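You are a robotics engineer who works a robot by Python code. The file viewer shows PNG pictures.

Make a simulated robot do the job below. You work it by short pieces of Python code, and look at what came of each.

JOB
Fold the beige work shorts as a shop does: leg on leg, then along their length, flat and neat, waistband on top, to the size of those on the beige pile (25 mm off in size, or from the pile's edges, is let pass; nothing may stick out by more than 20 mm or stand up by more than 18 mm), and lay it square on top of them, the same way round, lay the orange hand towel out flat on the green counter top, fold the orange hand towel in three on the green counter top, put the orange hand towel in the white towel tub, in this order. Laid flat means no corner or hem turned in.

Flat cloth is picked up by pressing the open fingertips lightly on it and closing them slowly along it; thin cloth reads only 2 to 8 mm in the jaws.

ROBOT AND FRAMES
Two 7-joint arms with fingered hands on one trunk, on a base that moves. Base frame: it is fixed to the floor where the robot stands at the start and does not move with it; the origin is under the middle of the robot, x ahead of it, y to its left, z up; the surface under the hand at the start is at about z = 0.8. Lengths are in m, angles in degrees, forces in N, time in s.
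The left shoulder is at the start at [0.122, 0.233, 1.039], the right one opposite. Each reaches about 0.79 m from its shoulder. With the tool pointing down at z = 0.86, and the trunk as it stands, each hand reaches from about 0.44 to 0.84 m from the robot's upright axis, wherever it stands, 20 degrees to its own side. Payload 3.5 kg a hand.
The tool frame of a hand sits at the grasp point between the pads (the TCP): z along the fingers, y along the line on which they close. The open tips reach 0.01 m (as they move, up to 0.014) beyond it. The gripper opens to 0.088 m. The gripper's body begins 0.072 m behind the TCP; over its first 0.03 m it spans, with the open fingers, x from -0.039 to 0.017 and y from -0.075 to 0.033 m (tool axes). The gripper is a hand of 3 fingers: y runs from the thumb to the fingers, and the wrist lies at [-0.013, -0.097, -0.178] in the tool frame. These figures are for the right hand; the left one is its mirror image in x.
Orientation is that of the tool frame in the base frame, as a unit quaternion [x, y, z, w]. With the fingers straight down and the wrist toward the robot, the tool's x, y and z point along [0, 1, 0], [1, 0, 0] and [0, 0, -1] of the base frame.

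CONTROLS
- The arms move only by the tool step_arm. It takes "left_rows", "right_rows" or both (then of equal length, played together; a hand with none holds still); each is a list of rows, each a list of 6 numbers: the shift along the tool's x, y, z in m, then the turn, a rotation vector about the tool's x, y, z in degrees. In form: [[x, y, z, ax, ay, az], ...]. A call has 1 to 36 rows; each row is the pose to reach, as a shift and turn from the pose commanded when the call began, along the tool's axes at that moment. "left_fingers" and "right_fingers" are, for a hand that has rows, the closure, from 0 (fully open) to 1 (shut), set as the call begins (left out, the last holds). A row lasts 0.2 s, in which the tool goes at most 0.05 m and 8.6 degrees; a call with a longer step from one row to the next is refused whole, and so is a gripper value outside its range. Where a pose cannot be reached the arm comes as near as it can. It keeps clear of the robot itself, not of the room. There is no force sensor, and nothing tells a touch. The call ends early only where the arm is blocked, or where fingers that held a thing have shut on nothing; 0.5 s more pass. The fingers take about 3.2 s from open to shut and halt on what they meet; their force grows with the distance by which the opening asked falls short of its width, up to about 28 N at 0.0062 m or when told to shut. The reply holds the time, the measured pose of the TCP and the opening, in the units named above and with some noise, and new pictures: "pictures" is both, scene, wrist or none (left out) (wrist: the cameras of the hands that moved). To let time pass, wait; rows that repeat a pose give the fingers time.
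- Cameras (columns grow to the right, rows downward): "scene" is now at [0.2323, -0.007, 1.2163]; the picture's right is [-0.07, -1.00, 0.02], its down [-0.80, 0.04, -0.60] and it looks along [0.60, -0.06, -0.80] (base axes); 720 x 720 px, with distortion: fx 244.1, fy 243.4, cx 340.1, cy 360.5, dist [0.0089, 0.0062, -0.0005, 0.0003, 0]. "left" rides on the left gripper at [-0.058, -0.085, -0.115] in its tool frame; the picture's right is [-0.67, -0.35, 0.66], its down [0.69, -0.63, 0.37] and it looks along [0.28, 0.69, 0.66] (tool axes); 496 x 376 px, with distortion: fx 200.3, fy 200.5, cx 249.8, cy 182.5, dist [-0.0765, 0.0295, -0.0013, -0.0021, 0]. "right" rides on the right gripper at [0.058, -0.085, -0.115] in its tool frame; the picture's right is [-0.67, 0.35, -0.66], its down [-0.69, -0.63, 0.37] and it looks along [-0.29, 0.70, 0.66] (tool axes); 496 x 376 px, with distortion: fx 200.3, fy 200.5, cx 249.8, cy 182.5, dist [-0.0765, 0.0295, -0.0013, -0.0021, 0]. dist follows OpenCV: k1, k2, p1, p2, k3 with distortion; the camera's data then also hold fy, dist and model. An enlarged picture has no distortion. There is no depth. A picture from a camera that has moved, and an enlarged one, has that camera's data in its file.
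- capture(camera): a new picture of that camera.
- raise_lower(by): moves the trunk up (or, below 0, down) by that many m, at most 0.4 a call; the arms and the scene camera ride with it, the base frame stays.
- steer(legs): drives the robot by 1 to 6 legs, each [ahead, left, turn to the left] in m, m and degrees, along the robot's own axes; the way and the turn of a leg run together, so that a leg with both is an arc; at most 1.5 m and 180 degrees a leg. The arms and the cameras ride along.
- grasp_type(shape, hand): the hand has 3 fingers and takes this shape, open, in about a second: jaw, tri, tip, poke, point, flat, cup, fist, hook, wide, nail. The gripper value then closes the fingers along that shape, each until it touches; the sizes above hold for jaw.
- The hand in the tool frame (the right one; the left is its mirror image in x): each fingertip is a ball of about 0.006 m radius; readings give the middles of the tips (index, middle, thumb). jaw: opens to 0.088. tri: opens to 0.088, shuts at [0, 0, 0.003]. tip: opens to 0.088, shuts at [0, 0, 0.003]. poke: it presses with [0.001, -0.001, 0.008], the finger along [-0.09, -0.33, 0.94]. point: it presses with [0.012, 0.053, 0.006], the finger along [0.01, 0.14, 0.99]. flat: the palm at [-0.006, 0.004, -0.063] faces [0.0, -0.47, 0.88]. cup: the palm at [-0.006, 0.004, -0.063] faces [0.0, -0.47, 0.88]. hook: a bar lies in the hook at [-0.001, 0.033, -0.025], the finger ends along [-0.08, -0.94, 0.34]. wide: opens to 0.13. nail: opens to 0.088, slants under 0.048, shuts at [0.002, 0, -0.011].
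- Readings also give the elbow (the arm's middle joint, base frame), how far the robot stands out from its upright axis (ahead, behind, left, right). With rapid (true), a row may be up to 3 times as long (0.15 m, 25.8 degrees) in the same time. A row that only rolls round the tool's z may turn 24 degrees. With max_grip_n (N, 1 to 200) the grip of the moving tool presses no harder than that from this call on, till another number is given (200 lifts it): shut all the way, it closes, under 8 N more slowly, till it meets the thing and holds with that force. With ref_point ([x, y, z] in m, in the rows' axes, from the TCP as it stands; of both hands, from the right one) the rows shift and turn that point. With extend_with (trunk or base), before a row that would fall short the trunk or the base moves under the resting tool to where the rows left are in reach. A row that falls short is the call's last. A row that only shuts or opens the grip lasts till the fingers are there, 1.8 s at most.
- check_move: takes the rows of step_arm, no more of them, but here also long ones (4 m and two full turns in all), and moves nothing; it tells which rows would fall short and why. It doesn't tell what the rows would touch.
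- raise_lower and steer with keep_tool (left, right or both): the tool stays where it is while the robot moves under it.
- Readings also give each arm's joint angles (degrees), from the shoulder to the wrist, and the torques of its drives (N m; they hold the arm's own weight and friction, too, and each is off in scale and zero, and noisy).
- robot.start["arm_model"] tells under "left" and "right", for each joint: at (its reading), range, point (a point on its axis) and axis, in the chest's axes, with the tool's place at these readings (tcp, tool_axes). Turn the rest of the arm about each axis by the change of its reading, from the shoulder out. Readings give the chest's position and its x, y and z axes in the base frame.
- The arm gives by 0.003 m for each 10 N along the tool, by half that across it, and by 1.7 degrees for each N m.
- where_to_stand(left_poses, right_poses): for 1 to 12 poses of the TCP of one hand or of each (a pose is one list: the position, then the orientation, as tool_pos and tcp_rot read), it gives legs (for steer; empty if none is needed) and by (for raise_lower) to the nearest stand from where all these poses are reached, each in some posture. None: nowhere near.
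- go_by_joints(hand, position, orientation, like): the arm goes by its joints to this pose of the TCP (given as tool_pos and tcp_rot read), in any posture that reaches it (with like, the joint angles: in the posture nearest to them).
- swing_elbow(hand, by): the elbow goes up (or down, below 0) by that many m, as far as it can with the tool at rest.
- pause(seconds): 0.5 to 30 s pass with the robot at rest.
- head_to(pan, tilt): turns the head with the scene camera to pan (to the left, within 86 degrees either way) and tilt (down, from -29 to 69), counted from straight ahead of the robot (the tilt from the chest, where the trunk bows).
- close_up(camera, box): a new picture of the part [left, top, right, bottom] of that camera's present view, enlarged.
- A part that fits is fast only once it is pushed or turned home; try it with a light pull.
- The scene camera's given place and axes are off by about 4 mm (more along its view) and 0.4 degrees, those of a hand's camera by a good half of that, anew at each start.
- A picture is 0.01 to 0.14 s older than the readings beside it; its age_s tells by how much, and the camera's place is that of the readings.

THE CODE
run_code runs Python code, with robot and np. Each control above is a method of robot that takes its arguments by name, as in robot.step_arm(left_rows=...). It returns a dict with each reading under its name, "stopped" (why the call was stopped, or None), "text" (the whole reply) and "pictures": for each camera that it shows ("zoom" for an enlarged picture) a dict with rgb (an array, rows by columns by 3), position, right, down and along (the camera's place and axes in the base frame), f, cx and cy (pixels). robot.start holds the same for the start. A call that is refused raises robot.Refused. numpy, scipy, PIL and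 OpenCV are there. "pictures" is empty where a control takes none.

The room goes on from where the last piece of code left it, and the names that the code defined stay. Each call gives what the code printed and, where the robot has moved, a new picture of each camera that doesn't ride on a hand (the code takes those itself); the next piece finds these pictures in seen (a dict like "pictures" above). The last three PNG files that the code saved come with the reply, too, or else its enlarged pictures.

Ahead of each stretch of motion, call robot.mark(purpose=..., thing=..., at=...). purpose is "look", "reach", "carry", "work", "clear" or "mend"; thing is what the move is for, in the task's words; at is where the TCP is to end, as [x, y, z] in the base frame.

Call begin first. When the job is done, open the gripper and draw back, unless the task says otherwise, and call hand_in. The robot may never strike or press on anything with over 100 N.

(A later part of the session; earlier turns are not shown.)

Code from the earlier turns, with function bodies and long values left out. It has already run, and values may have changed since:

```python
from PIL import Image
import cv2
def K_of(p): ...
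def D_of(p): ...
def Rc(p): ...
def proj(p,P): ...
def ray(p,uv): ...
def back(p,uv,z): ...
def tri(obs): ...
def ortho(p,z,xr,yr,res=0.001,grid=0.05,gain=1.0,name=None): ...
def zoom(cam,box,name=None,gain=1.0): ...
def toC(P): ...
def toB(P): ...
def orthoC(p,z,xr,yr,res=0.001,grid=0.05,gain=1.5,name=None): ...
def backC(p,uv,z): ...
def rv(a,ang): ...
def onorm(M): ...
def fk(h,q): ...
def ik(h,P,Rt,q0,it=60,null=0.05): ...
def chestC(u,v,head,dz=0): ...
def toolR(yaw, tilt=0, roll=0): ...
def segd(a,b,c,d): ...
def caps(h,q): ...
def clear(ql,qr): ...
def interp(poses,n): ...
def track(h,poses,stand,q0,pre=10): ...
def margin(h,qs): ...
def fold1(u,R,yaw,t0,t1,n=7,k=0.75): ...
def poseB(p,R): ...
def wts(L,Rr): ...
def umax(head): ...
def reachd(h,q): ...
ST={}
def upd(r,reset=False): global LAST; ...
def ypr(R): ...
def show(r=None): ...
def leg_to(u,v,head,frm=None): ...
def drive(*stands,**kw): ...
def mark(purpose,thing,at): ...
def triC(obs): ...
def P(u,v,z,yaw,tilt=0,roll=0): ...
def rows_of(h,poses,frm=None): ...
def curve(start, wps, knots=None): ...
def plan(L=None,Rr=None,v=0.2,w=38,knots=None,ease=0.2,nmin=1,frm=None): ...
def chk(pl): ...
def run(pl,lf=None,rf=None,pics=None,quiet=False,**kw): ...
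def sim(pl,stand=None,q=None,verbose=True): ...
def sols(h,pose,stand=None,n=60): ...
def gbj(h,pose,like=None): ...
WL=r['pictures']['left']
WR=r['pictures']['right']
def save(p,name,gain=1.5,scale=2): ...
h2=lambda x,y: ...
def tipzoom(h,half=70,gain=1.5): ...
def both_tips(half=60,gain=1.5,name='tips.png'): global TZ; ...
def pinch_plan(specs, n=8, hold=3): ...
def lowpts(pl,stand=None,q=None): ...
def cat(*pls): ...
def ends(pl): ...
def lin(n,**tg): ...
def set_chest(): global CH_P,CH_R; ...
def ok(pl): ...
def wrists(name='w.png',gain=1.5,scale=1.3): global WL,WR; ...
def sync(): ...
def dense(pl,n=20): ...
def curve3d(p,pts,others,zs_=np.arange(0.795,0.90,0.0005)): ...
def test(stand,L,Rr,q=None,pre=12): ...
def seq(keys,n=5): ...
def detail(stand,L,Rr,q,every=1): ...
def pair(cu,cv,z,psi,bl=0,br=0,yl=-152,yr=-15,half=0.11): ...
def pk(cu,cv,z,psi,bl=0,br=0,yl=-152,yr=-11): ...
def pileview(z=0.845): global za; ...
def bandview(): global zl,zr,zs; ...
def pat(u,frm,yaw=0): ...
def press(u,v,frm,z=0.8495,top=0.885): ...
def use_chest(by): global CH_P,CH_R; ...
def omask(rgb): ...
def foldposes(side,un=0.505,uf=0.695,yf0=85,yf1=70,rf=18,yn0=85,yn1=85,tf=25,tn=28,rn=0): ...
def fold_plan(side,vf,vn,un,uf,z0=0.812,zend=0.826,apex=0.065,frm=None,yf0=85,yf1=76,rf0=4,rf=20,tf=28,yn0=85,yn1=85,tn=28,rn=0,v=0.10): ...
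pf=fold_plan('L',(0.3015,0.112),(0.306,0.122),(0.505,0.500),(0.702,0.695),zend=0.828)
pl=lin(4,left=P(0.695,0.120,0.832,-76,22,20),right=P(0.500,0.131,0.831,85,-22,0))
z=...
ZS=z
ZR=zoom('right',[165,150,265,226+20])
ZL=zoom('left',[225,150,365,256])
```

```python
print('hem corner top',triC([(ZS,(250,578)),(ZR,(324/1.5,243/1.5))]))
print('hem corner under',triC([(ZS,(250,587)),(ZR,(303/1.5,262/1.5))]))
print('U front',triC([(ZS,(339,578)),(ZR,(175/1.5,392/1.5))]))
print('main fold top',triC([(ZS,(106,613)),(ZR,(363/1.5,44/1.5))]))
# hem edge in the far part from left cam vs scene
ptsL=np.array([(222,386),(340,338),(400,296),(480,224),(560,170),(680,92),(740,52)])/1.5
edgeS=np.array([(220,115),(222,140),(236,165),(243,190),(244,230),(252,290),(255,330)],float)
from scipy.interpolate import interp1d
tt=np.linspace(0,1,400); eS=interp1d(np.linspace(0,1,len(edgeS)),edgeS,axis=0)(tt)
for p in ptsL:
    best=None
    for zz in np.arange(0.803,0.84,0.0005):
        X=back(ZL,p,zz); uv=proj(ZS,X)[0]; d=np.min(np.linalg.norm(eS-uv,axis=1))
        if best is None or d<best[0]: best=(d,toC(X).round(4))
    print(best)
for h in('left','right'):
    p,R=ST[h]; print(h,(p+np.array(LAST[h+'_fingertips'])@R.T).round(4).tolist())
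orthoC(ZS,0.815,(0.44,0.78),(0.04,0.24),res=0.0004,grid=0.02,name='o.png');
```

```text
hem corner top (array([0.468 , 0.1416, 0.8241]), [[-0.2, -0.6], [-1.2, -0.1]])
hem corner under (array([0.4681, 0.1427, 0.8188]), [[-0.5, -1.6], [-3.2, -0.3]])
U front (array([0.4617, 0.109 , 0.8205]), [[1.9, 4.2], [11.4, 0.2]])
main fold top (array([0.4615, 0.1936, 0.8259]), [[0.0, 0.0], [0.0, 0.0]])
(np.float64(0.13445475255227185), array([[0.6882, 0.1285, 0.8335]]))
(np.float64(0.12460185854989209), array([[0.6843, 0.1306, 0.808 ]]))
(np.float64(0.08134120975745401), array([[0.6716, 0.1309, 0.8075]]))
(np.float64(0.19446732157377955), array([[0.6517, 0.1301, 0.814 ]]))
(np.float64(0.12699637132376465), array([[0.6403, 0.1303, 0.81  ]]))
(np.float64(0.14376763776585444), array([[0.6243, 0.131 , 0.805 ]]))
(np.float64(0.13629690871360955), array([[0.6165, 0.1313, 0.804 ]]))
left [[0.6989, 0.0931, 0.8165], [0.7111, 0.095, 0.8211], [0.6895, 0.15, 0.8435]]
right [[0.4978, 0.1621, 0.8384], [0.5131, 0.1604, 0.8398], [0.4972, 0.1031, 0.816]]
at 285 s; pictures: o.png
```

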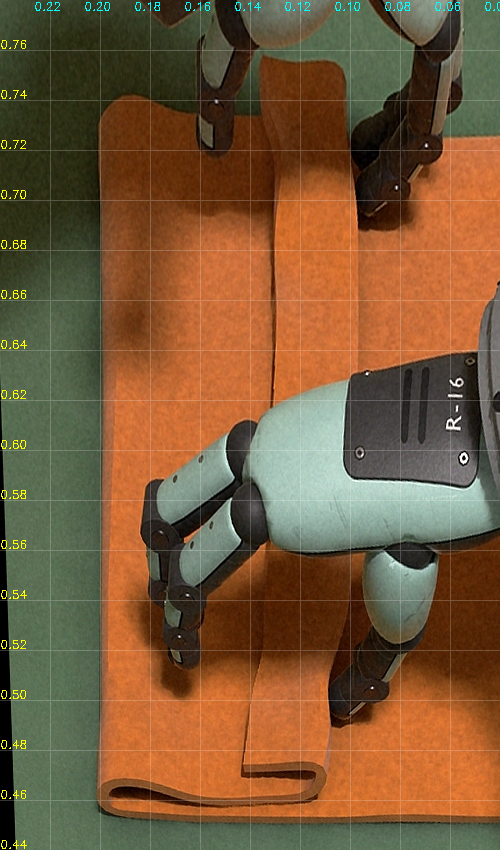

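```python
def at_tip(u,v,z,R,loc): return (np.array([u,v,z])-R@np.array(loc),R)
fR=[-0.003,0.0372,0.003]; tL=[0.0,-0.0375,0.003]
RL1=toolR(-80,5,17); RL2=toolR(-84,-8,14); RR1=toolR(86,-6,0); RR2=toolR(88,7,0)
Lw=[at_tip(0.692,0.153,0.828,RL1,tL),at_tip(0.693,0.145,0.8175,RL2,tL)]
Rw=[at_tip(0.503,0.160,0.828,RR1,fR),at_tip(0.502,0.153,0.8175,RR2,fR)]
p1=plan(L=Lw,Rr=Rw,v=0.06)
Lw=[at_tip(0.693,0.128,0.8155,RL2,tL),at_tip(0.693,0.10,0.8175,RL2,tL),at_tip(0.693,0.068,0.8165,RL2,tL),at_tip(0.693,0.05,0.822,RL2,tL)]
Rw=[at_tip(0.502,0.136,0.8150,RR2,fR),at_tip(0.502,0.108,0.8175,RR2,fR),at_tip(0.502,0.072,0.8165,RR2,fR),at_tip(0.502,0.052,0.822,RR2,fR)]
p2=plan(L=Lw,Rr=Rw,v=0.05,frm=ends(p1),knots=[0,0.18,0.47,0.8,1])
pl=cat(p1,p2); lowpts(pl)
if ok(pl):
    mark('work','orange hand towel: sweep the turned hem open',pl['right'][-1][0])
    n1=len(p1['left'])+len(p2['left'])//2
    r=run(pl,lf=0.3,rf=0.3)
    wrists(); ZS=zoom('scene',[240,255,380,395],'z1.png',1.4)
```

```text
left err 0.000 margin [ 67.  53.  68.  48.  47.  90. 137.] end [ 92.  30. -54.  50. 107. -60. -31.]
   right err 0.000 margin [ 67.  54.  71.  56.  37.  82. 141.] end [ 93.  44. -65.  88. 126. -82. -16.]
   clear [0.049 0.236] end [0.067 0.262]
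    left [[0.43, 0.32, 0.98], [0.65, 0.13, 0.99], [0.65, 0.13, 0.99], [0.68, 0.04, 0.91], [0.69, 0.01, 0.83], [0.6, 0.1, 0.92]]
    right [[0.31, -0.27, 1.01], [0.5, -0.06, 1.02], [0.5, -0.06, 1.02], [0.5, 0.01, 0.91], [0.49, 0.02, 0.83], [0.43, -0.05, 0.96]]
19 rows ['every row is in reach']
t 288.8 stopped None base [ -0.03    0.137 -11.   ] trunk [-0.118, 0.336]
  left [0.6965 0.0131 0.8298] [-83.8, -7.9, 14.0] w 0.0589 err [ 0.4 -0.3 -0.3] q [95.6, 32.1, -65.4, 50.1, 115.5, -54.0, -33.2] tq [16.44, 4.03, 4.23, 0.54, 0.2, 0.32, 0.01]
  right [0.4976 0.0161 0.8295] [88.0, 7.1, 0.1] w 0.0627 err [-0.1  0.5 -0. ] q [101.5, 46.5, -78.4, 88.6, 132.0, -71.4, -21.9] tq [19.6, 3.87, 4.96, -0.12, 0.12, 0.32, 0.02]
at 289 s; pictures: scene, w.png, z1.png
```

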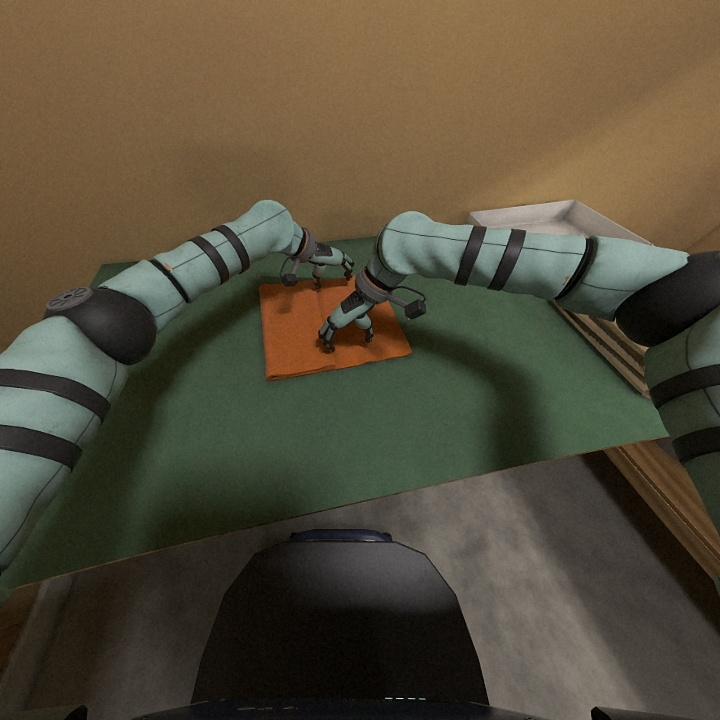

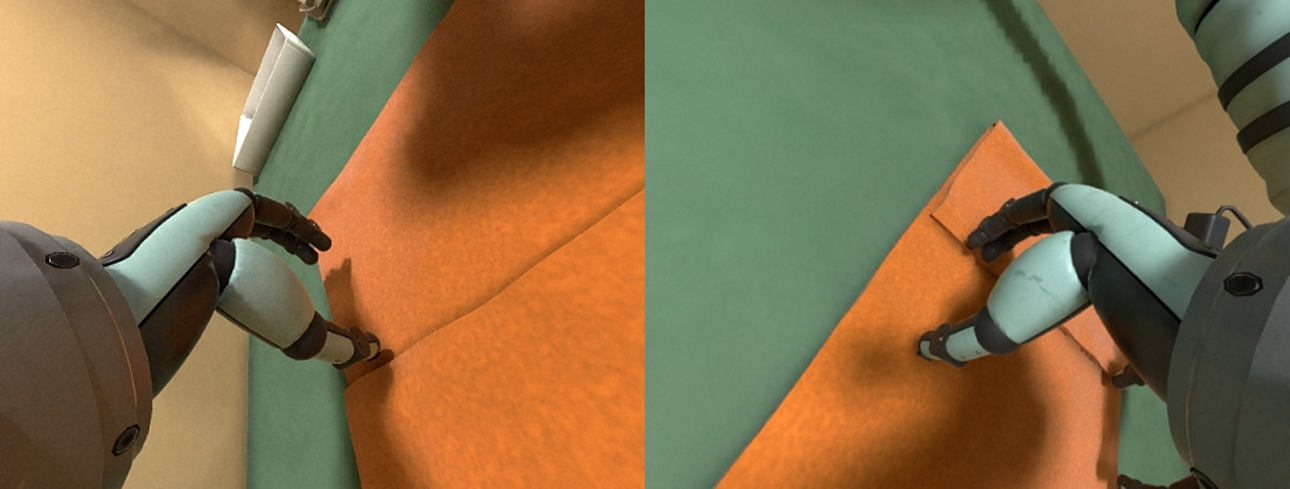

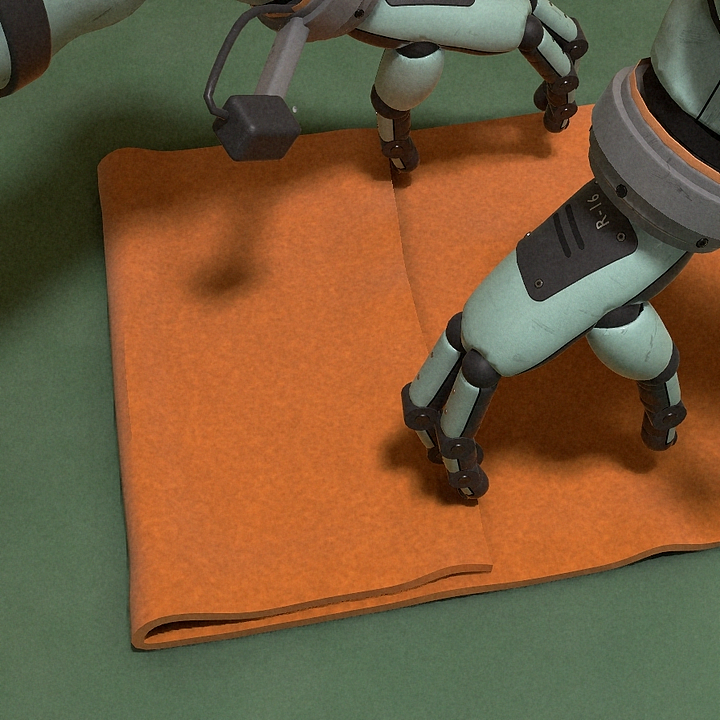

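```python
ZS2=zoom('scene',[240,230,440,430]); save(ZS2,'z1.png',1.4,1.3)
a=orthoC(ZS2,0.806,(0.43,0.78),(-0.15,0.23),res=0.0005,grid=0.02)
Image.fromarray(a).save('o.png')
oL=orthoC(WL,0.805,(0.43,0.78),(-0.15,0.23),res=0.0007,grid=0.05); oR=orthoC(WR,0.805,(0.43,0.78),(-0.15,0.23),res=0.0007,grid=0.05)
Image.fromarray(np.hstack([oL,oR])).save('o2.png')
```

```text
at 289 s; pictures: z1.png, o.png, o2.png
```

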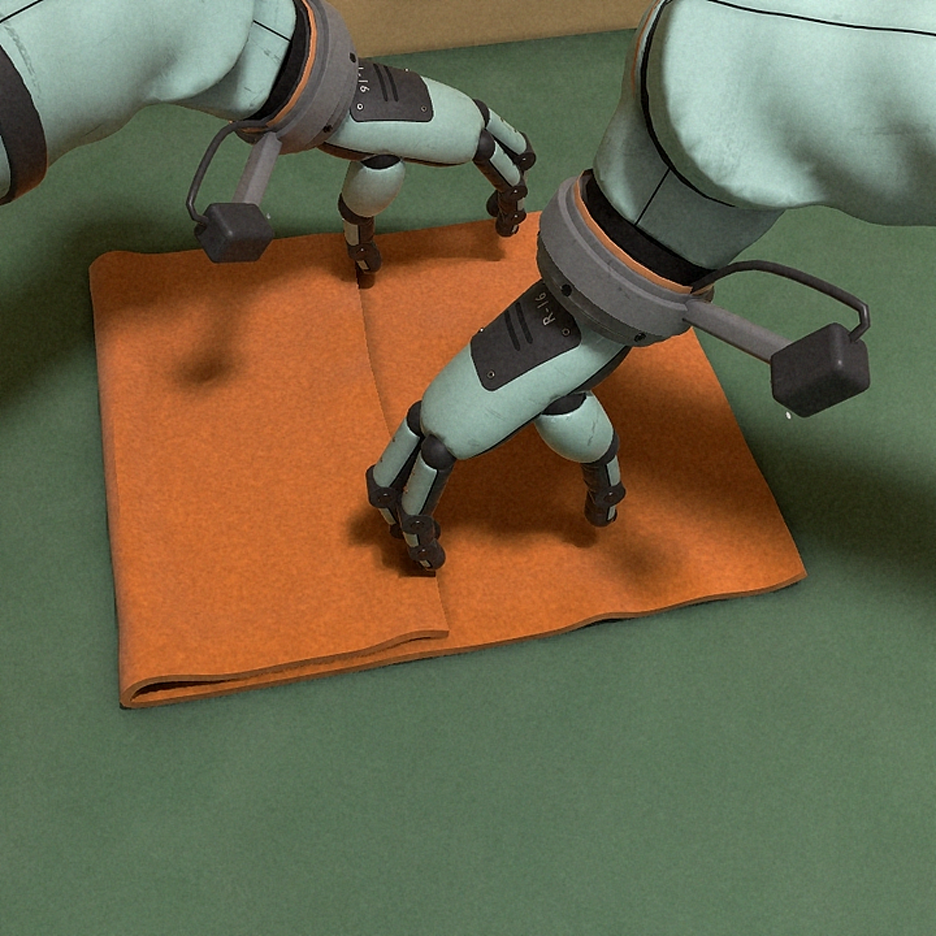

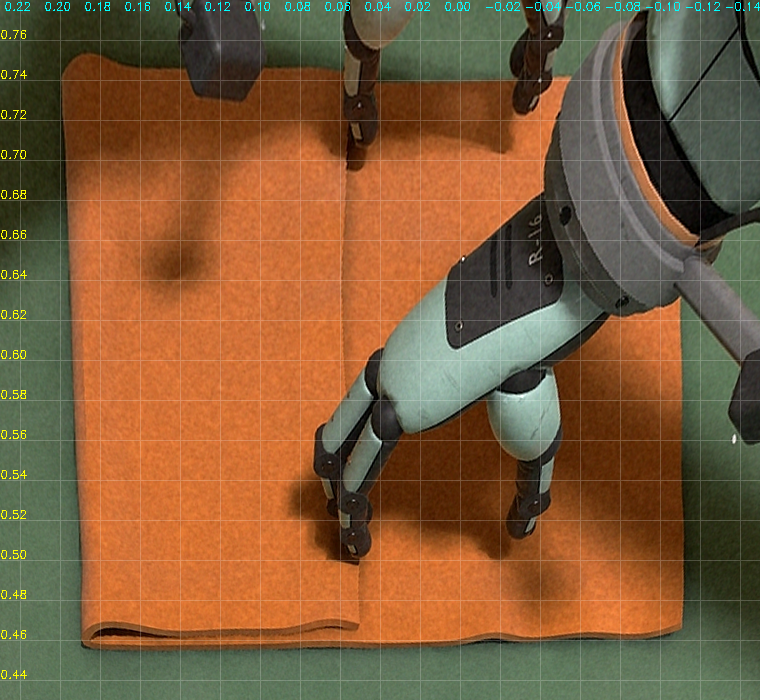

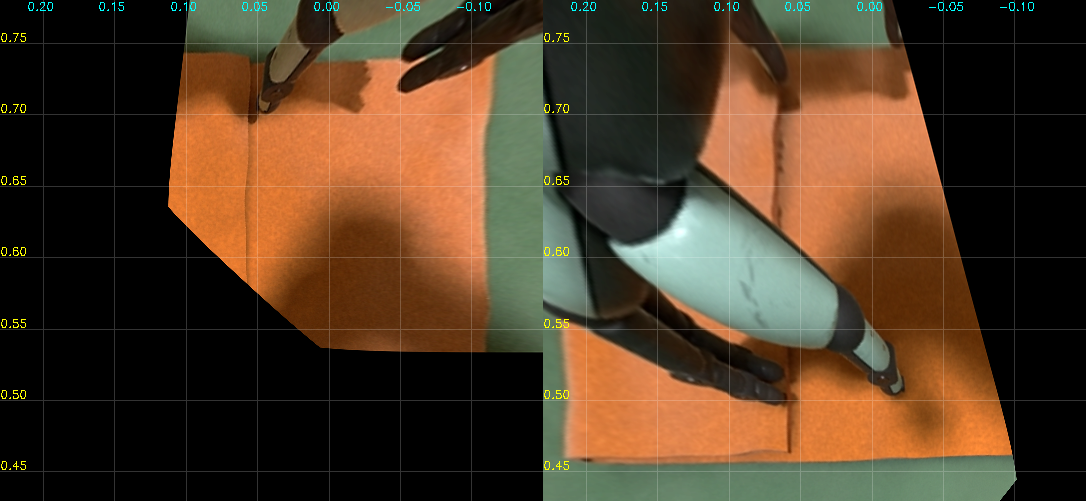

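```python
IL=P(0.57,0.08,0.885,-75,-5,5); IR=P(0.575,-0.11,0.885,75,-3,-5)
p1=plan(L=[P(0.685,0.03,0.87,-82,-8,12),IL],Rr=[P(0.505,-0.02,0.87,85,3,0),IR],v=0.18,knots=[0,0.35,1])
q1=lowpts(p1)
use_chest(0)
for st in[(-0.028,0.08,11),(-0.028,0.06,11),(-0.028,0.07,13)]:
    print(st)
    s,q=test(st,[IL],[IR],q=q1); print(s)
    g={'left':P(0.503,-0.088,0.84,-85,-1,0),'right':P(0.702,-0.088,0.84,85,1,-4)}
    pa=plan(L=[g['left']],Rr=[g['right']],frm={'left':IL,'right':IR}); q=sim(pa,stand=st,q=q)
    pf=fold_plan('R',(-0.076,0.14),(-0.076,0.13),(0.503,0.503),(0.702,0.697),frm=g,zend=0.832)
    q=sim(pf,stand=st,q=q)
    e={'left':P(0.503,0.24,0.84,-88,7,0),'right':P(0.697,0.24,0.84,84,-8,-14)}
    sim(lin(6,frm=ends(pf),**e),stand=st,q=q)
```

```text
left err 0.000 margin [ 73.  56.  78.  46.  48. 105. 140.] end [ 97.  58. -69.  98. 105. -57.  12.]
   right err 0.000 margin [ 69.  71.  70.  55.  26.  85. 140.] end [ 93.  55. -61.  73. 138. -79. -32.]
   clear [0.073 0.265] end [0.14  0.283]
    left [[0.42, 0.45, 1.05], [0.54, 0.19, 1.06], [0.54, 0.19, 1.06], [0.56, 0.11, 0.97], [0.57, 0.08, 0.89], [0.48, 0.15, 0.99]]
    right [[0.27, -0.31, 1.03], [0.54, -0.21, 1.06], [0.54, -0.21, 1.06], [0.57, -0.13, 0.97], [0.57, -0.11, 0.89], [0.48, -0.18, 0.99]]
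(-0.028, 0.08, 11)
eL0.000 m50(j2) eR0.000 m29(j5) c0.14,0.24 elb[0.35 0.4  1.02][ 0.31 -0.38  1.05]
   left err 0.000 margin [ 65.  21.  83.  47.  51.  93. 162.] end [105.  -2. -63.  49. 113. -71. -10.]
   right err 0.000 margin [ 87.  60. 100.  46.  29.  70. 131.] end [ 83.  56. -46.  49. 134. -94. -41.]
   clear [0.077 0.149] end [0.077 0.149]
   left err 0.000 margin [ 66.  22.  85.  48.  43.  93. 142.] end [ 67.  31. -37.  88. 121. -71. -30.]
   right err 0.000 margin [ 68.  44.  86.  33.  31.  70. 132.] end [102.  21. -61.  35.  96. -91. -13.]
   clear [0.051 0.153] end [0.051 0.222]
   left err 0.000 margin [ 86.  57.  97.  56.  38.  67. 146.] end [ 84.  43. -50.  87. 126. -97. -12.]
   right err 0.000 margin [ 69.  43.  88.  36.  64.  77. 139.] end [ 94.  20. -44.  39. 100. -65. -33.]
   clear [0.052 0.227] end [0.065 0.239]
(-0.028, 0.06, 11)
eL0.000 m49(j5) eR0.000 m32(j5) c0.14,0.25 elb[0.34 0.39 1.02][ 0.32 -0.39  1.05]
   left err 0.000 margin [ 67.  26.  83.  53.  50.  93. 164.] end [103.   3. -63.  55. 113. -71.  -8.]
   right err 0.000 margin [ 86.  62.  99.  45.  30.  72. 132.] end [ 84.  55. -47.  50. 133. -92. -40.]
   clear [0.081 0.166] end [0.083 0.166]
   left err 0.000 margin [ 67.  26.  84.  54.  40.  91. 141.] end [ 66.  33. -36.  88. 124. -73. -31.]
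   right err 0.000 margin [ 65.  37.  86.  22.  32.  72. 133.] end [105.  14. -61.  24.  96. -89. -18.]
   clear [0.051 0.17 ] end [0.051 0.196]
   left err 0.000 margin [ 87.  59.  98.  56.  37.  66. 145.] end [ 83.  45. -49.  87. 127. -98. -14.]
   right err 0.000 margin [ 66.  39.  88.  26.  63.  79. 135.] end [ 97.  16. -44.  31. 101. -63. -37.]
   clear [0.052 0.205] end [0.065 0.219]
(-0.028, 0.07, 13)
eL0.000 m48(j2) eR0.000 m29(j5) c0.14,0.23 elb[0.34 0.39 1.02][ 0.31 -0.38  1.06]
   left err 0.000 margin [ 65.  19.  84.  45.  50.  92. 160.] end [105.  -4. -62.  47. 114. -72. -12.]
   right err 0.000 margin [ 89.  57. 100.  44.  29.  72. 132.] end [ 81.  60. -46.  53. 135. -92. -40.]
   clear [0.081 0.142] end [0.083 0.142]
   left err 0.000 margin [ 65.  20.  85.  47.  42.  90. 141.] end [ 68.  29. -37.  85. 122. -74. -31.]
   right err 0.000 margin [ 69.  47.  85.  37.  31.  72. 133.] end [101.  24. -62.  39.  97. -92. -10.]
   clear [0.051 0.146] end [0.051 0.232]
   left err 0.000 margin [ 85.  55.  97.  58.  38.  65. 145.] end [ 85.  41. -50.  85. 126. -99. -13.]
   right err 0.000 margin [ 70.  46.  88.  39.  65.  77. 142.] end [ 92.  23. -45.  42.  99. -64. -30.]
   clear [0.052 0.237] end [0.065 0.248]
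at 289 s; pictures: none, as the robot has not moved
```

```python
if ok(p1):
    mark('reach','orange hand towel: right edge',[0.702,-0.088,0.84])
    run(p1,lf=0.43,rf=0.43)
    r=drive((-0.028,0.075,12),keep_tool='both')
    print(r['stopped'])
    g={'left':P(0.503,-0.088,0.84,-85,-1,0),'right':P(0.702,-0.088,0.84,85,1,-4)}
    pa=plan(L=[P(0.52,-0.02,0.865,-82,-2,2),g['left']],Rr=[P(0.67,-0.098,0.865,82,0,-4),g['right']],v=0.16,knots=[0,0.6,1]); lowpts(pa)
    if ok(pa):
        run(pa); wrists(); print(toC(LAST['left_elbow']),toC(LAST['right_elbow']))
        oL=orthoC(WL,0.804,(0.42,0.80),(-0.18,0.04),res=0.0005,grid=0.02); oR=orthoC(WR,0.804,(0.42,0.80),(-0.18,0.04),res=0.0005,grid=0.02)
        Image.fromarray(np.hstack([oL,oR])).save('o.png')
```

```text
7 rows ['every row is in reach']
t 291.2 stopped None base [ -0.03    0.137 -11.   ] trunk [-0.118, 0.336]
  left [0.5704 0.0793 0.8853] [-75.0, -4.8, 5.0] w 0.049 err [ 0.4 -0.7  0.3] q [102.2, 59.8, -76.5, 98.4, 107.1, -52.0, 10.8] tq [13.42, 3.56, 5.68, -0.7, 0.07, 0.3, 0.02]
  right [ 0.5747 -0.1094  0.8845] [75.2, -2.9, -5.1] w 0.0498 err [-0.3  0.6 -0.5] q [97.6, 57.2, -69.8, 73.9, 142.1, -74.0, -35.9] tq [19.84, 4.96, 4.85, 0.06, 0.17, 0.45, -0.02]
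t 295.1 stopped None base [-0.023  0.079 11.7  ] trunk [-0.118, 0.336]
  left [0.5711 0.08   0.885 ] [-74.7, -4.8, 4.9] w 0.049 err [0. 0. 0.] q [105.7, 28.8, -71.3, 71.6, 119.9, -60.9, -10.8] tq [15.38, 4.01, 5.26, -0.06, 0.24, 0.32, 0.06]
  right [ 0.5753 -0.1094  0.8843] [75.2, -3.3, -4.9] w 0.0498 err [0. 0. 0.] q [83.7, 95.3, -67.2, 103.2, 139.6, -57.5, -31.4] tq [12.11, 5.94, 5.02, -0.78, 0.12, 0.36, 0.03]
None
   left err 0.000 margin [ 62.  22.  76.  47.  45.  96. 161.] end [108.  -1. -67.  49. 118. -68. -11.]
   right err 0.000 margin [ 83.  54.  80.  44.  20.  76. 128.] end [ 86.  61. -58.  52. 141. -88. -44.]
   clear [0.087 0.144] end [0.087 0.144]
    left [[0.34, 0.24, 1.01], [0.5, 0.01, 1.02], [0.5, 0.01, 1.02], [0.51, -0.07, 0.92], [0.5, -0.09, 0.84], [0.43, -0.01, 0.96]]
    right [[0.41, -0.26, 1.02], [0.69, -0.18, 1.02], [0.69, -0.18, 1.02], [0.7, -0.11, 0.92], [0.7, -0.09, 0.84], [0.63, -0.17, 0.96]]
8 rows ['every row is in reach']
t 297.8 stopped None base [-0.023  0.079 11.7  ] trunk [-0.118, 0.336]
  left [ 0.5026 -0.0867  0.8402] [-84.8, -1.2, -0.0] w 0.0492 err [-0.4  1.3  0.2] q [109.3, 0.3, -71.3, 51.1, 120.9, -64.9, -11.9] tq [14.29, 4.61, 4.19, 0.6, 0.22, 0.3, 0.06]
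  right [ 0.702  -0.0871  0.8407] [84.9, 1.0, -4.0] w 0.0498 err [0.  0.9 0.7] q [89.4, 62.9, -66.1, 53.2, 145.9, -84.1, -46.0] tq [19.14, 6.53, 4.08, 0.01, 0.23, 0.32, -0.02]
[0.3366 0.251  1.023 ] [ 0.4124 -0.2584  1.029 ]
at 298 s; pictures: scene, w.png, o.png
```

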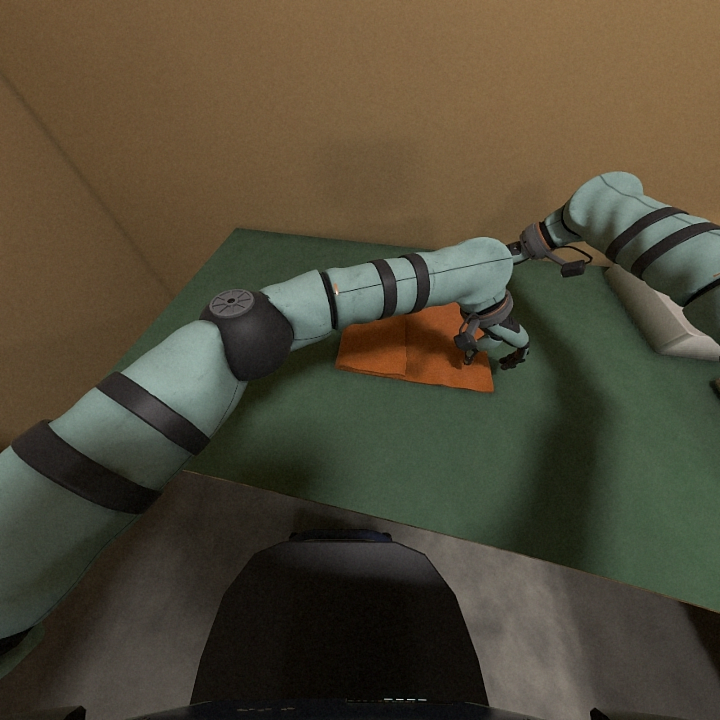

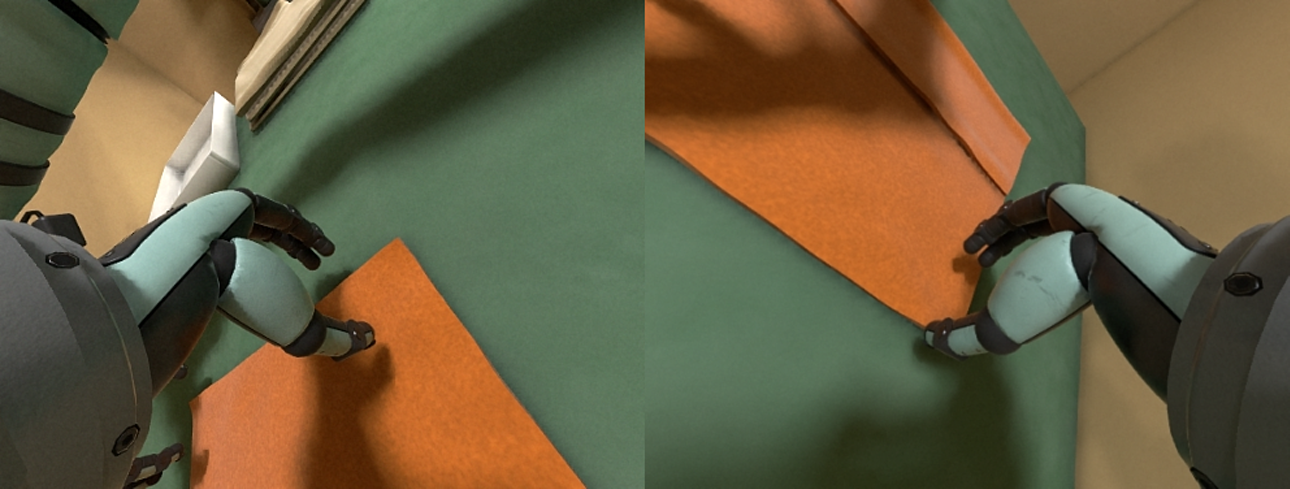

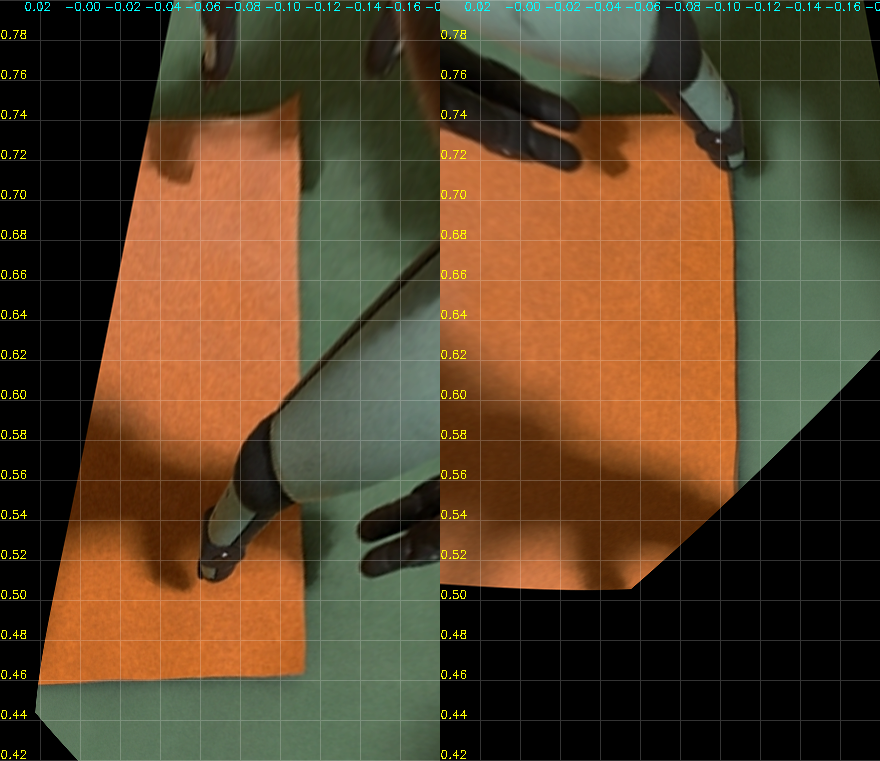

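```python
GL=P(0.502,-0.112+0.0195,0.8105,-85,-1,0); GR=P(0.703,-0.108+0.0195,0.8105,85,1,-4)
pl=plan(L=[GL],Rr=[GR],v=0.05,ease=0.3,nmin=4)
p2=pinch_plan({'left':((GL[0]+np.array([0,0,-0.001]),GL[1]),np.array([0,0.013,-0.0005])),'right':((GR[0]+np.array([0,0,-0.001]),GR[1]),np.array([0,0.013,-0.0005]))},n=7,hold=3)
if ok(cat(pl,p2)):
    run(pl,lf=0.48,rf=0.48); both_tips(60,1.5,'t0.png')
    r=run(p2,lf=1,rf=1); print(r['left_fingertips'],r['right_fingertips'])
    both_tips(60,1.5,'t1.png'); wrists()
    ZS=zoom('scene',[320,270,530,430]); orthoC(ZS,0.806,(0.43,0.78),(-0.15,0.23),res=0.0005,grid=0.02,name='o.png')
```

```text
15 rows ['every row is in reach']
t 299.2 stopped None base [-0.023  0.079 11.7  ] trunk [-0.118, 0.336]
  left [ 0.501  -0.091   0.8124] [-84.9, -1.0, -0.0] w 0.0448 err [-1.   1.5  1.9] q [109.4, -1.3, -77.6, 48.6, 124.7, -59.6, -16.3] tq [12.5, 2.89, 3.09, -0.37, 0.16, -0.15, 0.01]
  right [ 0.7025 -0.0871  0.8128] [84.9, 0.9, -4.0] w 0.0452 err [-0.5  1.4  2.3] q [86.5, 61.1, -65.3, 51.7, 144.6, -81.7, -49.1] tq [16.83, 5.99, 3.23, 0.04, -0.01, -0.06, -0.08]
t 301.7 stopped None base [-0.023  0.079 11.7  ] trunk [-0.118, 0.336]
  left [ 0.5006 -0.0772  0.8128] [-84.8, -1.0, 0.1] w 0.0013 err [-1.4  2.3  3.8] q [108.7, 1.8, -78.0, 52.7, 123.8, -58.9, -15.2] tq [11.11, 2.78, 2.49, 0.0, 0.13, -0.14, -0.06]
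  right [ 0.702  -0.0731  0.8131] [84.9, 0.9, -4.0] w 0.0 err [-1.   2.4  4.1] q [86.9, 60.0, -65.4, 52.0, 143.6, -80.7, -48.0] tq [14.2, 6.41, 2.19, 0.23, -0.36, -0.12, -0.15]
[[-0.0041, 0.0023, 0.0039], [0.0108, 0.0006, 0.0024], [-0.0014, -0.0162, 0.0034]] [[0.0049, 0.0088, 0.0043], [-0.0097, -0.001, 0.0033], [0.0003, -0.0082, 0.0036]]
at 302 s; pictures: scene, t1.png, w.png, o.png
```

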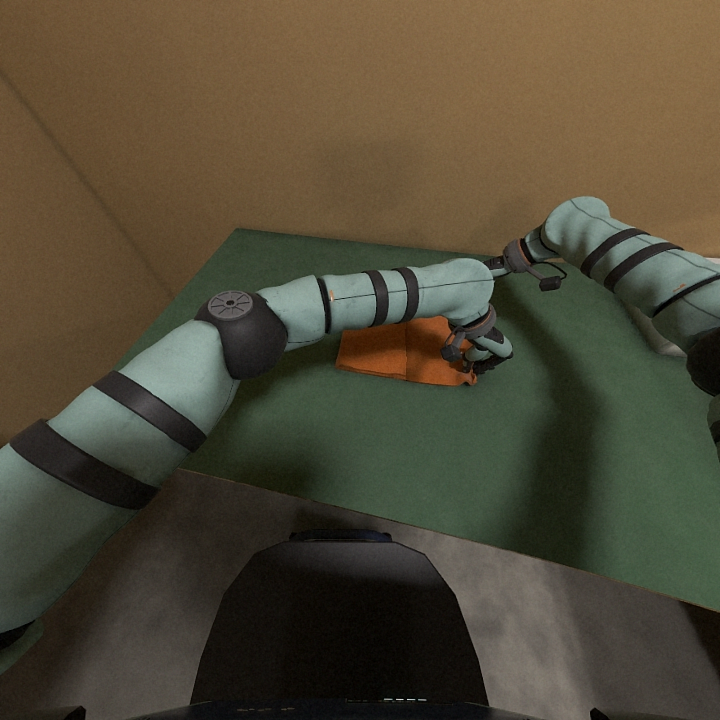

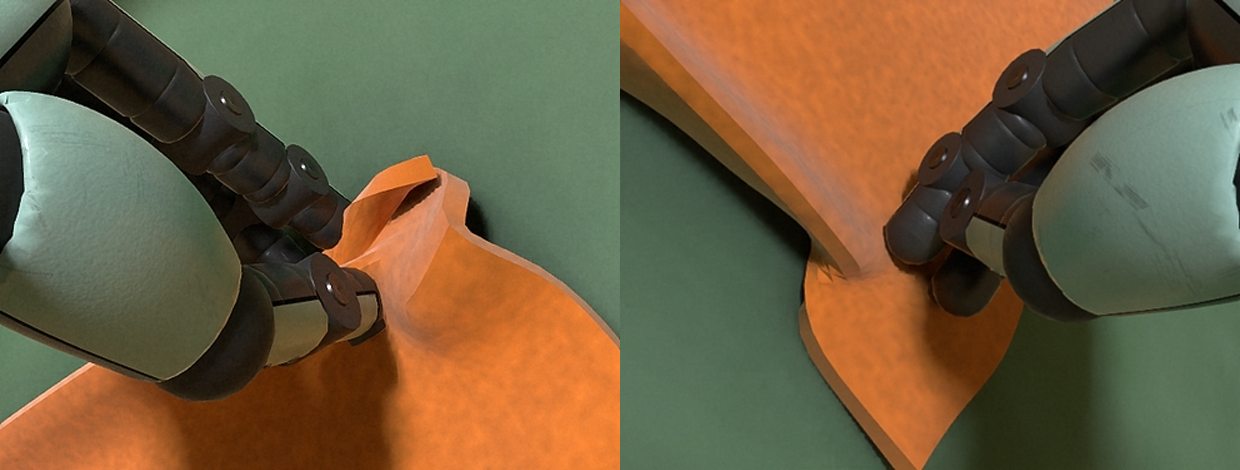

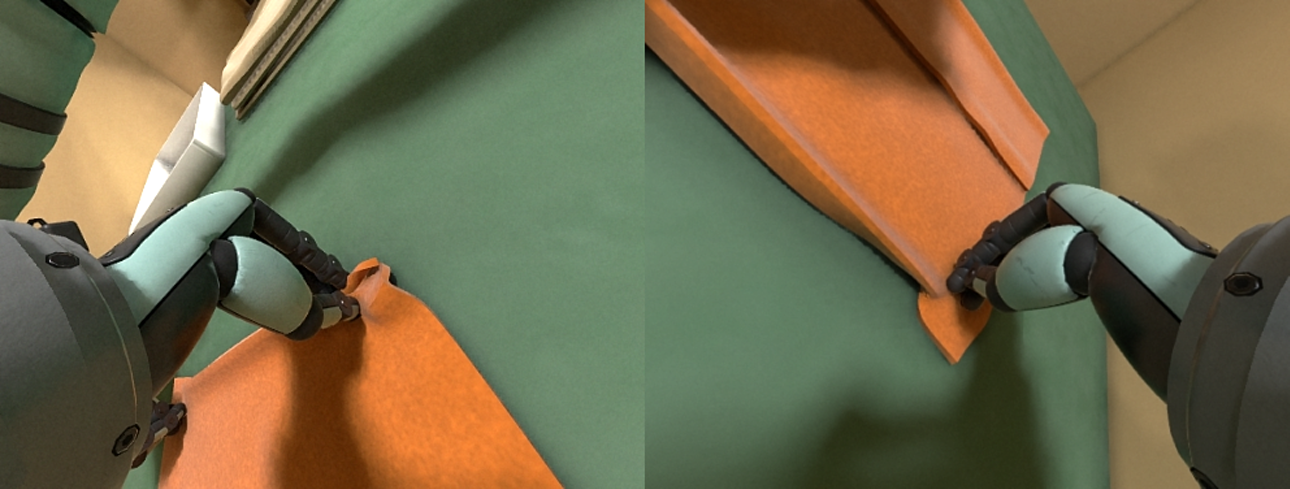

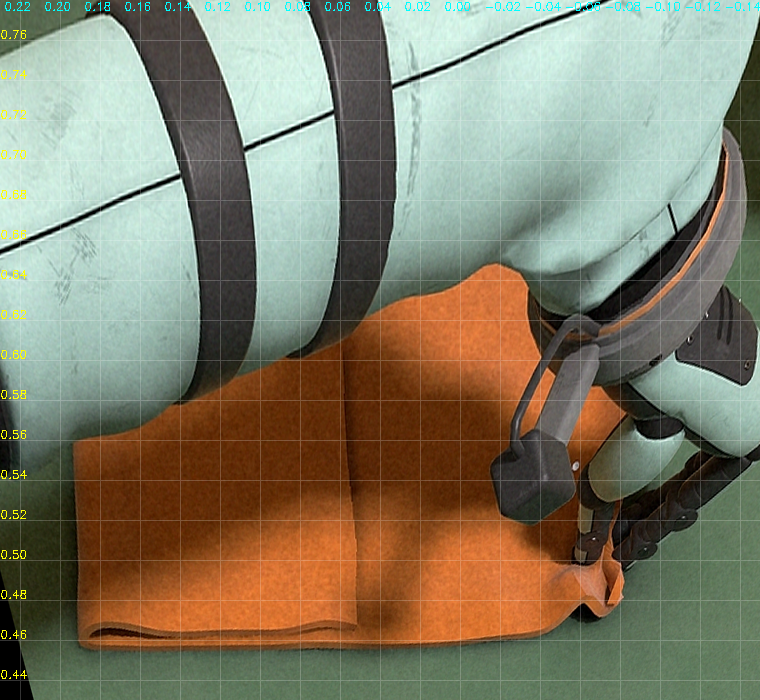

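```python
za=zoom('right',[195,185,295,261+25]); zb=zoom('left',[85,270,205,361])
p,R=ST['right']; T=p+np.array(LAST['right_fingertips'])@R.T; print(T.round(4)); print(proj(za,toB(T)).round(0),proj(zb,toB(T)).round(0))
save(za,'z1.png',1.7,1.6); save(zb,'z2.png',1.6,1.6)
r=robot.capture(camera='right'); print(r['right_fingertips'],r['right_width'])
```

```text
[[ 0.6982 -0.064   0.8083]
 [ 0.7118 -0.075   0.8105]
 [ 0.7012 -0.0813  0.8096]]
[[230.  77.]
 [262. 153.]
 [216. 150.]] [[218. 237.]
 [192. 210.]
 [215. 172.]]
Traceback (most recent call last):
  File "code129", line 4, in <module>
    r=robot.capture(camera='right'); print(r['right_fingertips'],r['right_width'])
                                           ~^^^^^^^^^^^^^^^^^^^^
KeyError: 'right_fingertips'
at 302 s; pictures: z1.png, z2.png
```

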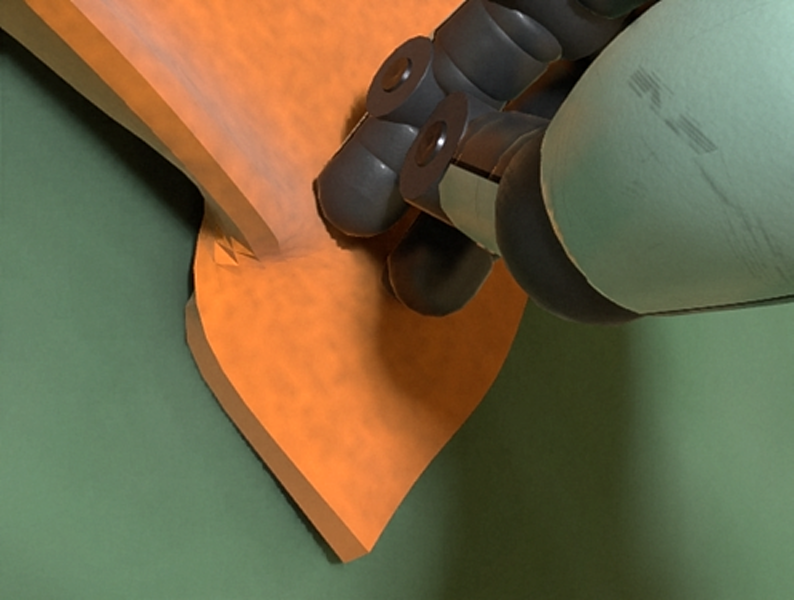

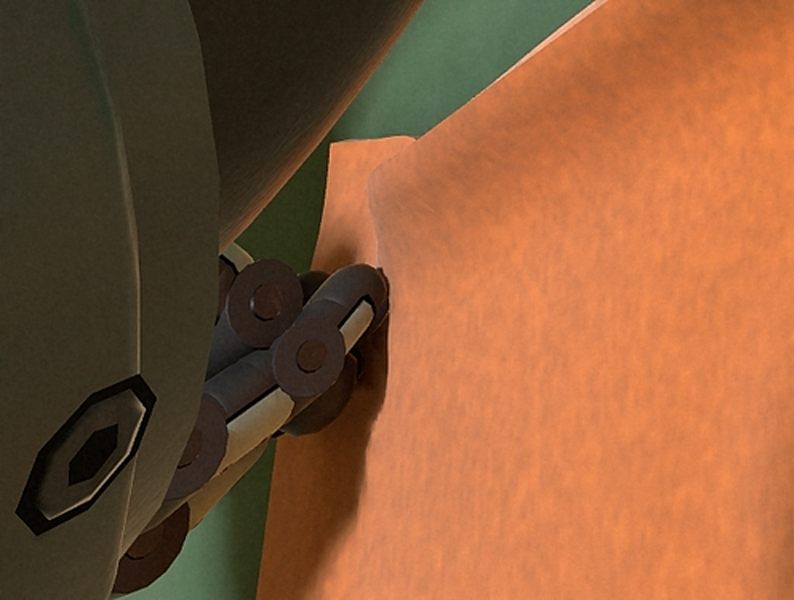

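```python
mark('mend','orange hand towel: far end of the right edge',[0.705,-0.083,0.81])
p0=lin(1,right=P(0.703,-0.0755,0.822,85,1,-4)); p1=lin(4,right=P(0.704,-0.083,0.832,85,1,-4),frm=ends(p0))
run(p0,quiet=True); r=run(p1,rf=0.40)
wrists()
za=zoom('right',[170,150,330,271]); save(za,'z1.png',1.6,1.6)
oL=orthoC(WL,0.804,(0.56,0.80),(-0.16,0.0),res=0.0004,grid=0.02); oR=orthoC(WR,0.804,(0.56,0.80),(-0.16,0.0),res=0.0004,grid=0.02)
Image.fromarray(np.hstack([oL,oR])).save('o.png')
```

```text
t 304.1 stopped None base [-0.023  0.079 11.7  ] trunk [-0.118, 0.336]
  left [ 0.5012 -0.0776  0.813 ] [-84.8, -1.0, 0.1] w 0.0 err [-0.8  1.9  4. ] q [108.8, 1.9, -78.1, 53.0, 123.8, -58.9, -15.0] tq [10.29, 2.13, 2.21, 0.08, 0.08, -0.12, -0.05]
  right [ 0.7038 -0.0815  0.8326] [84.9, 1.0, -4.0] w 0.0562 err [-0.2  1.5  0.6] q [88.5, 61.3, -64.8, 51.9, 144.5, -83.8, -46.4] tq [19.14, 6.76, 3.99, 0.36, 0.18, 0.36, 0.01]
at 304 s; pictures: scene, w.png, z1.png, o.png
```

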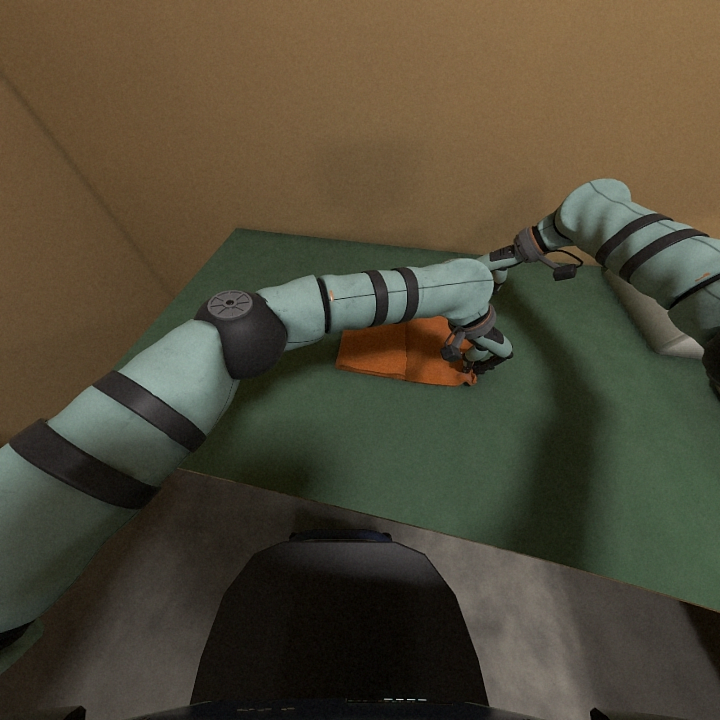

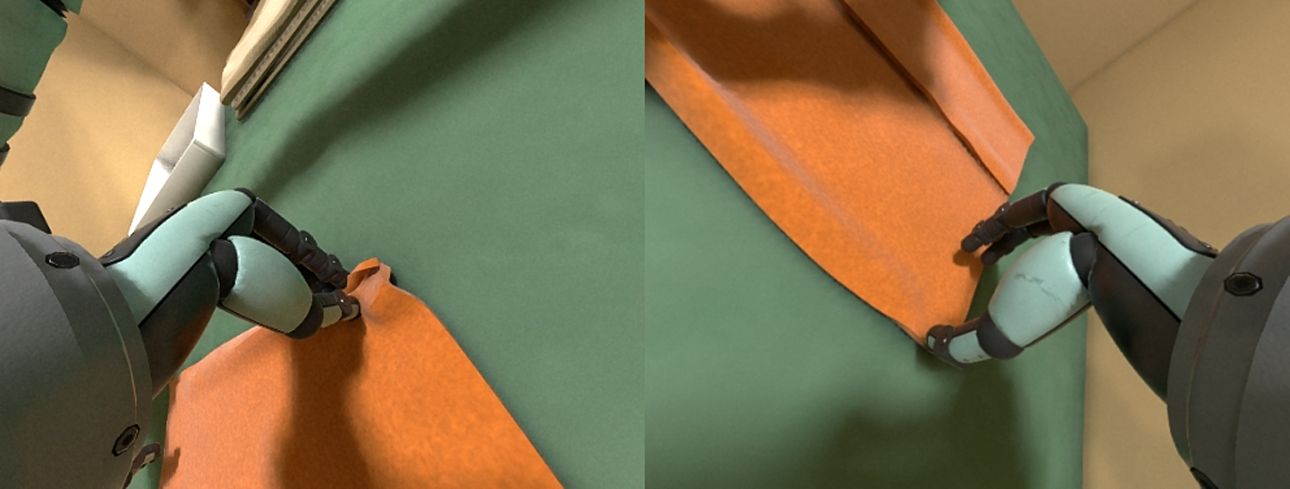

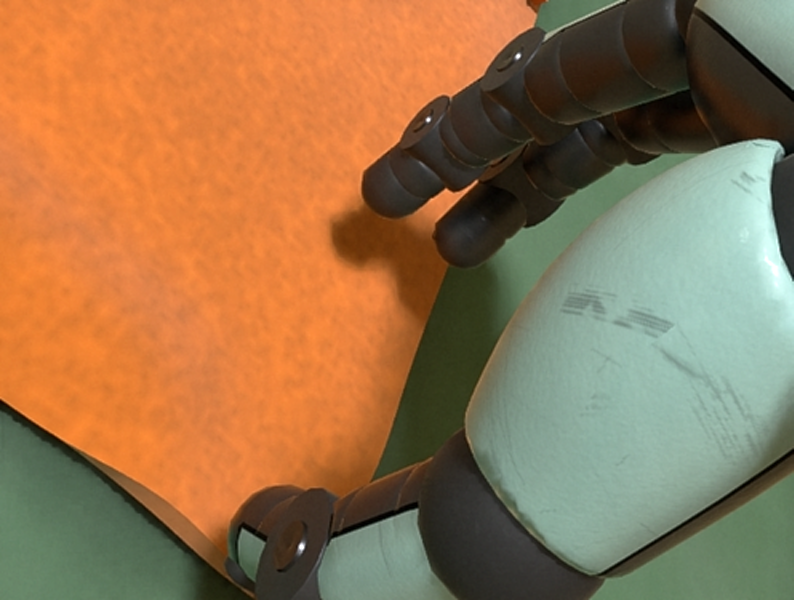

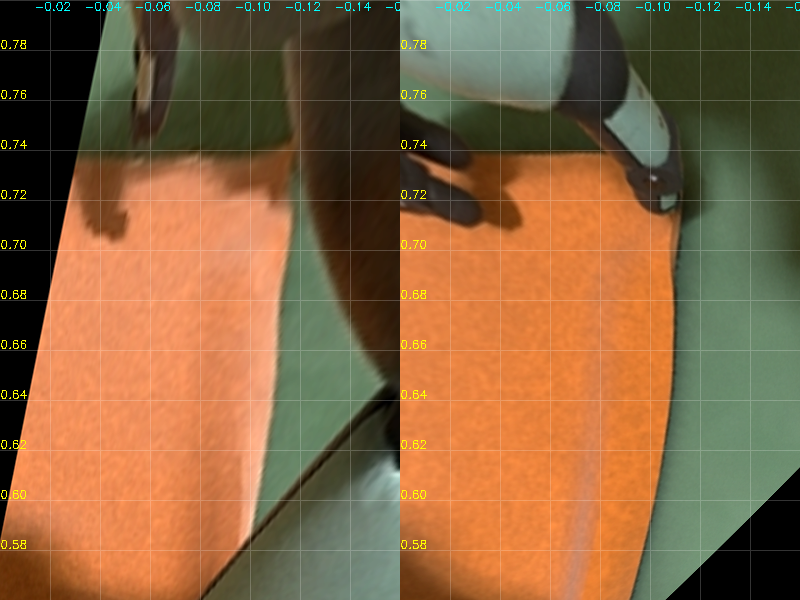

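```python
GR=P(0.700,-0.0905,0.8098,85,-1.5,-2)
pl=plan(Rr=[GR],v=0.05,ease=0.3,nmin=3)
p2=pinch_plan({'right':((GR[0]+np.array([0,0,-0.001]),GR[1]),np.array([0,0.014,-0.0005]))},n=8,hold=4)
if ok(cat(pl,p2)):
    r=run(pl,rf=0.41); p,R=ST['right']; print((p+np.array(LAST['right_fingertips'])@R.T).round(4))
    z0=tipzoom('right',60)
    r=run(p2,rf=1); print(r['left_fingertips'],r['right_fingertips'])
    z1=tipzoom('right',60)
    Image.fromarray(np.clip(np.hstack([cv2.resize(x['rgb'],(620,470),interpolation=cv2.INTER_CUBIC) for x in(z0,z1)])*1.5,0,255).astype(np.uint8)).save('t1.png')
    wrists()
```

```text
16 rows ['every row is in reach']
t 305.3 stopped None base [-0.023  0.079 11.7  ] trunk [-0.118, 0.336]
  left [ 0.501  -0.0775  0.813 ] [-84.8, -1.0, 0.1] w 0.0 err [-1.  2.  4.] q [108.6, 1.8, -78.1, 52.8, 123.7, -58.8, -15.2] tq [11.12, 2.32, 2.75, 0.01, 0.24, -0.24, 0.03]
  right [ 0.6997 -0.0889  0.8118] [84.9, -1.4, -2.3] w 0.0524 err [-0.3  1.6  2. ] q [83.3, 59.7, -58.4, 49.3, 144.3, -85.9, -48.3] tq [17.19, 6.92, 3.25, 0.83, -0.03, -0.14, 0.02]
[[ 0.6982 -0.0562  0.8094]
 [ 0.7126 -0.058   0.8093]
 [ 0.6975 -0.1218  0.8091]]
t 308.1 stopped None base [-0.023  0.079 11.7  ] trunk [-0.118, 0.336]
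  left [ 0.5011 -0.0776  0.813 ] [-84.8, -1.0, 0.2] w 0.0 err [-0.9  1.9  4. ] q [108.7, 1.7, -78.0, 52.6, 123.8, -58.9, -15.3] tq [11.21, 2.51, 2.38, 0.59, 0.25, -0.16, 0.08]
  right [ 0.6995 -0.0751  0.8112] [85.0, -1.5, -2.4] w 0.0053 err [-0.5  1.4  2.9] q [83.7, 58.7, -58.5, 50.1, 143.1, -84.7, -47.3] tq [15.55, 6.37, 2.37, 0.53, -0.17, -0.08, -0.02]
[[-0.0057, 0.0022, 0.0035], [0.0086, 0.0, 0.0014], [-0.0009, -0.015, 0.0035]] [[0.0054, 0.0033, 0.002], [-0.007, 0.0057, 0.0029], [-0.0003, -0.0114, 0.0019]]
at 308 s; pictures: scene, t1.png, w.png
```

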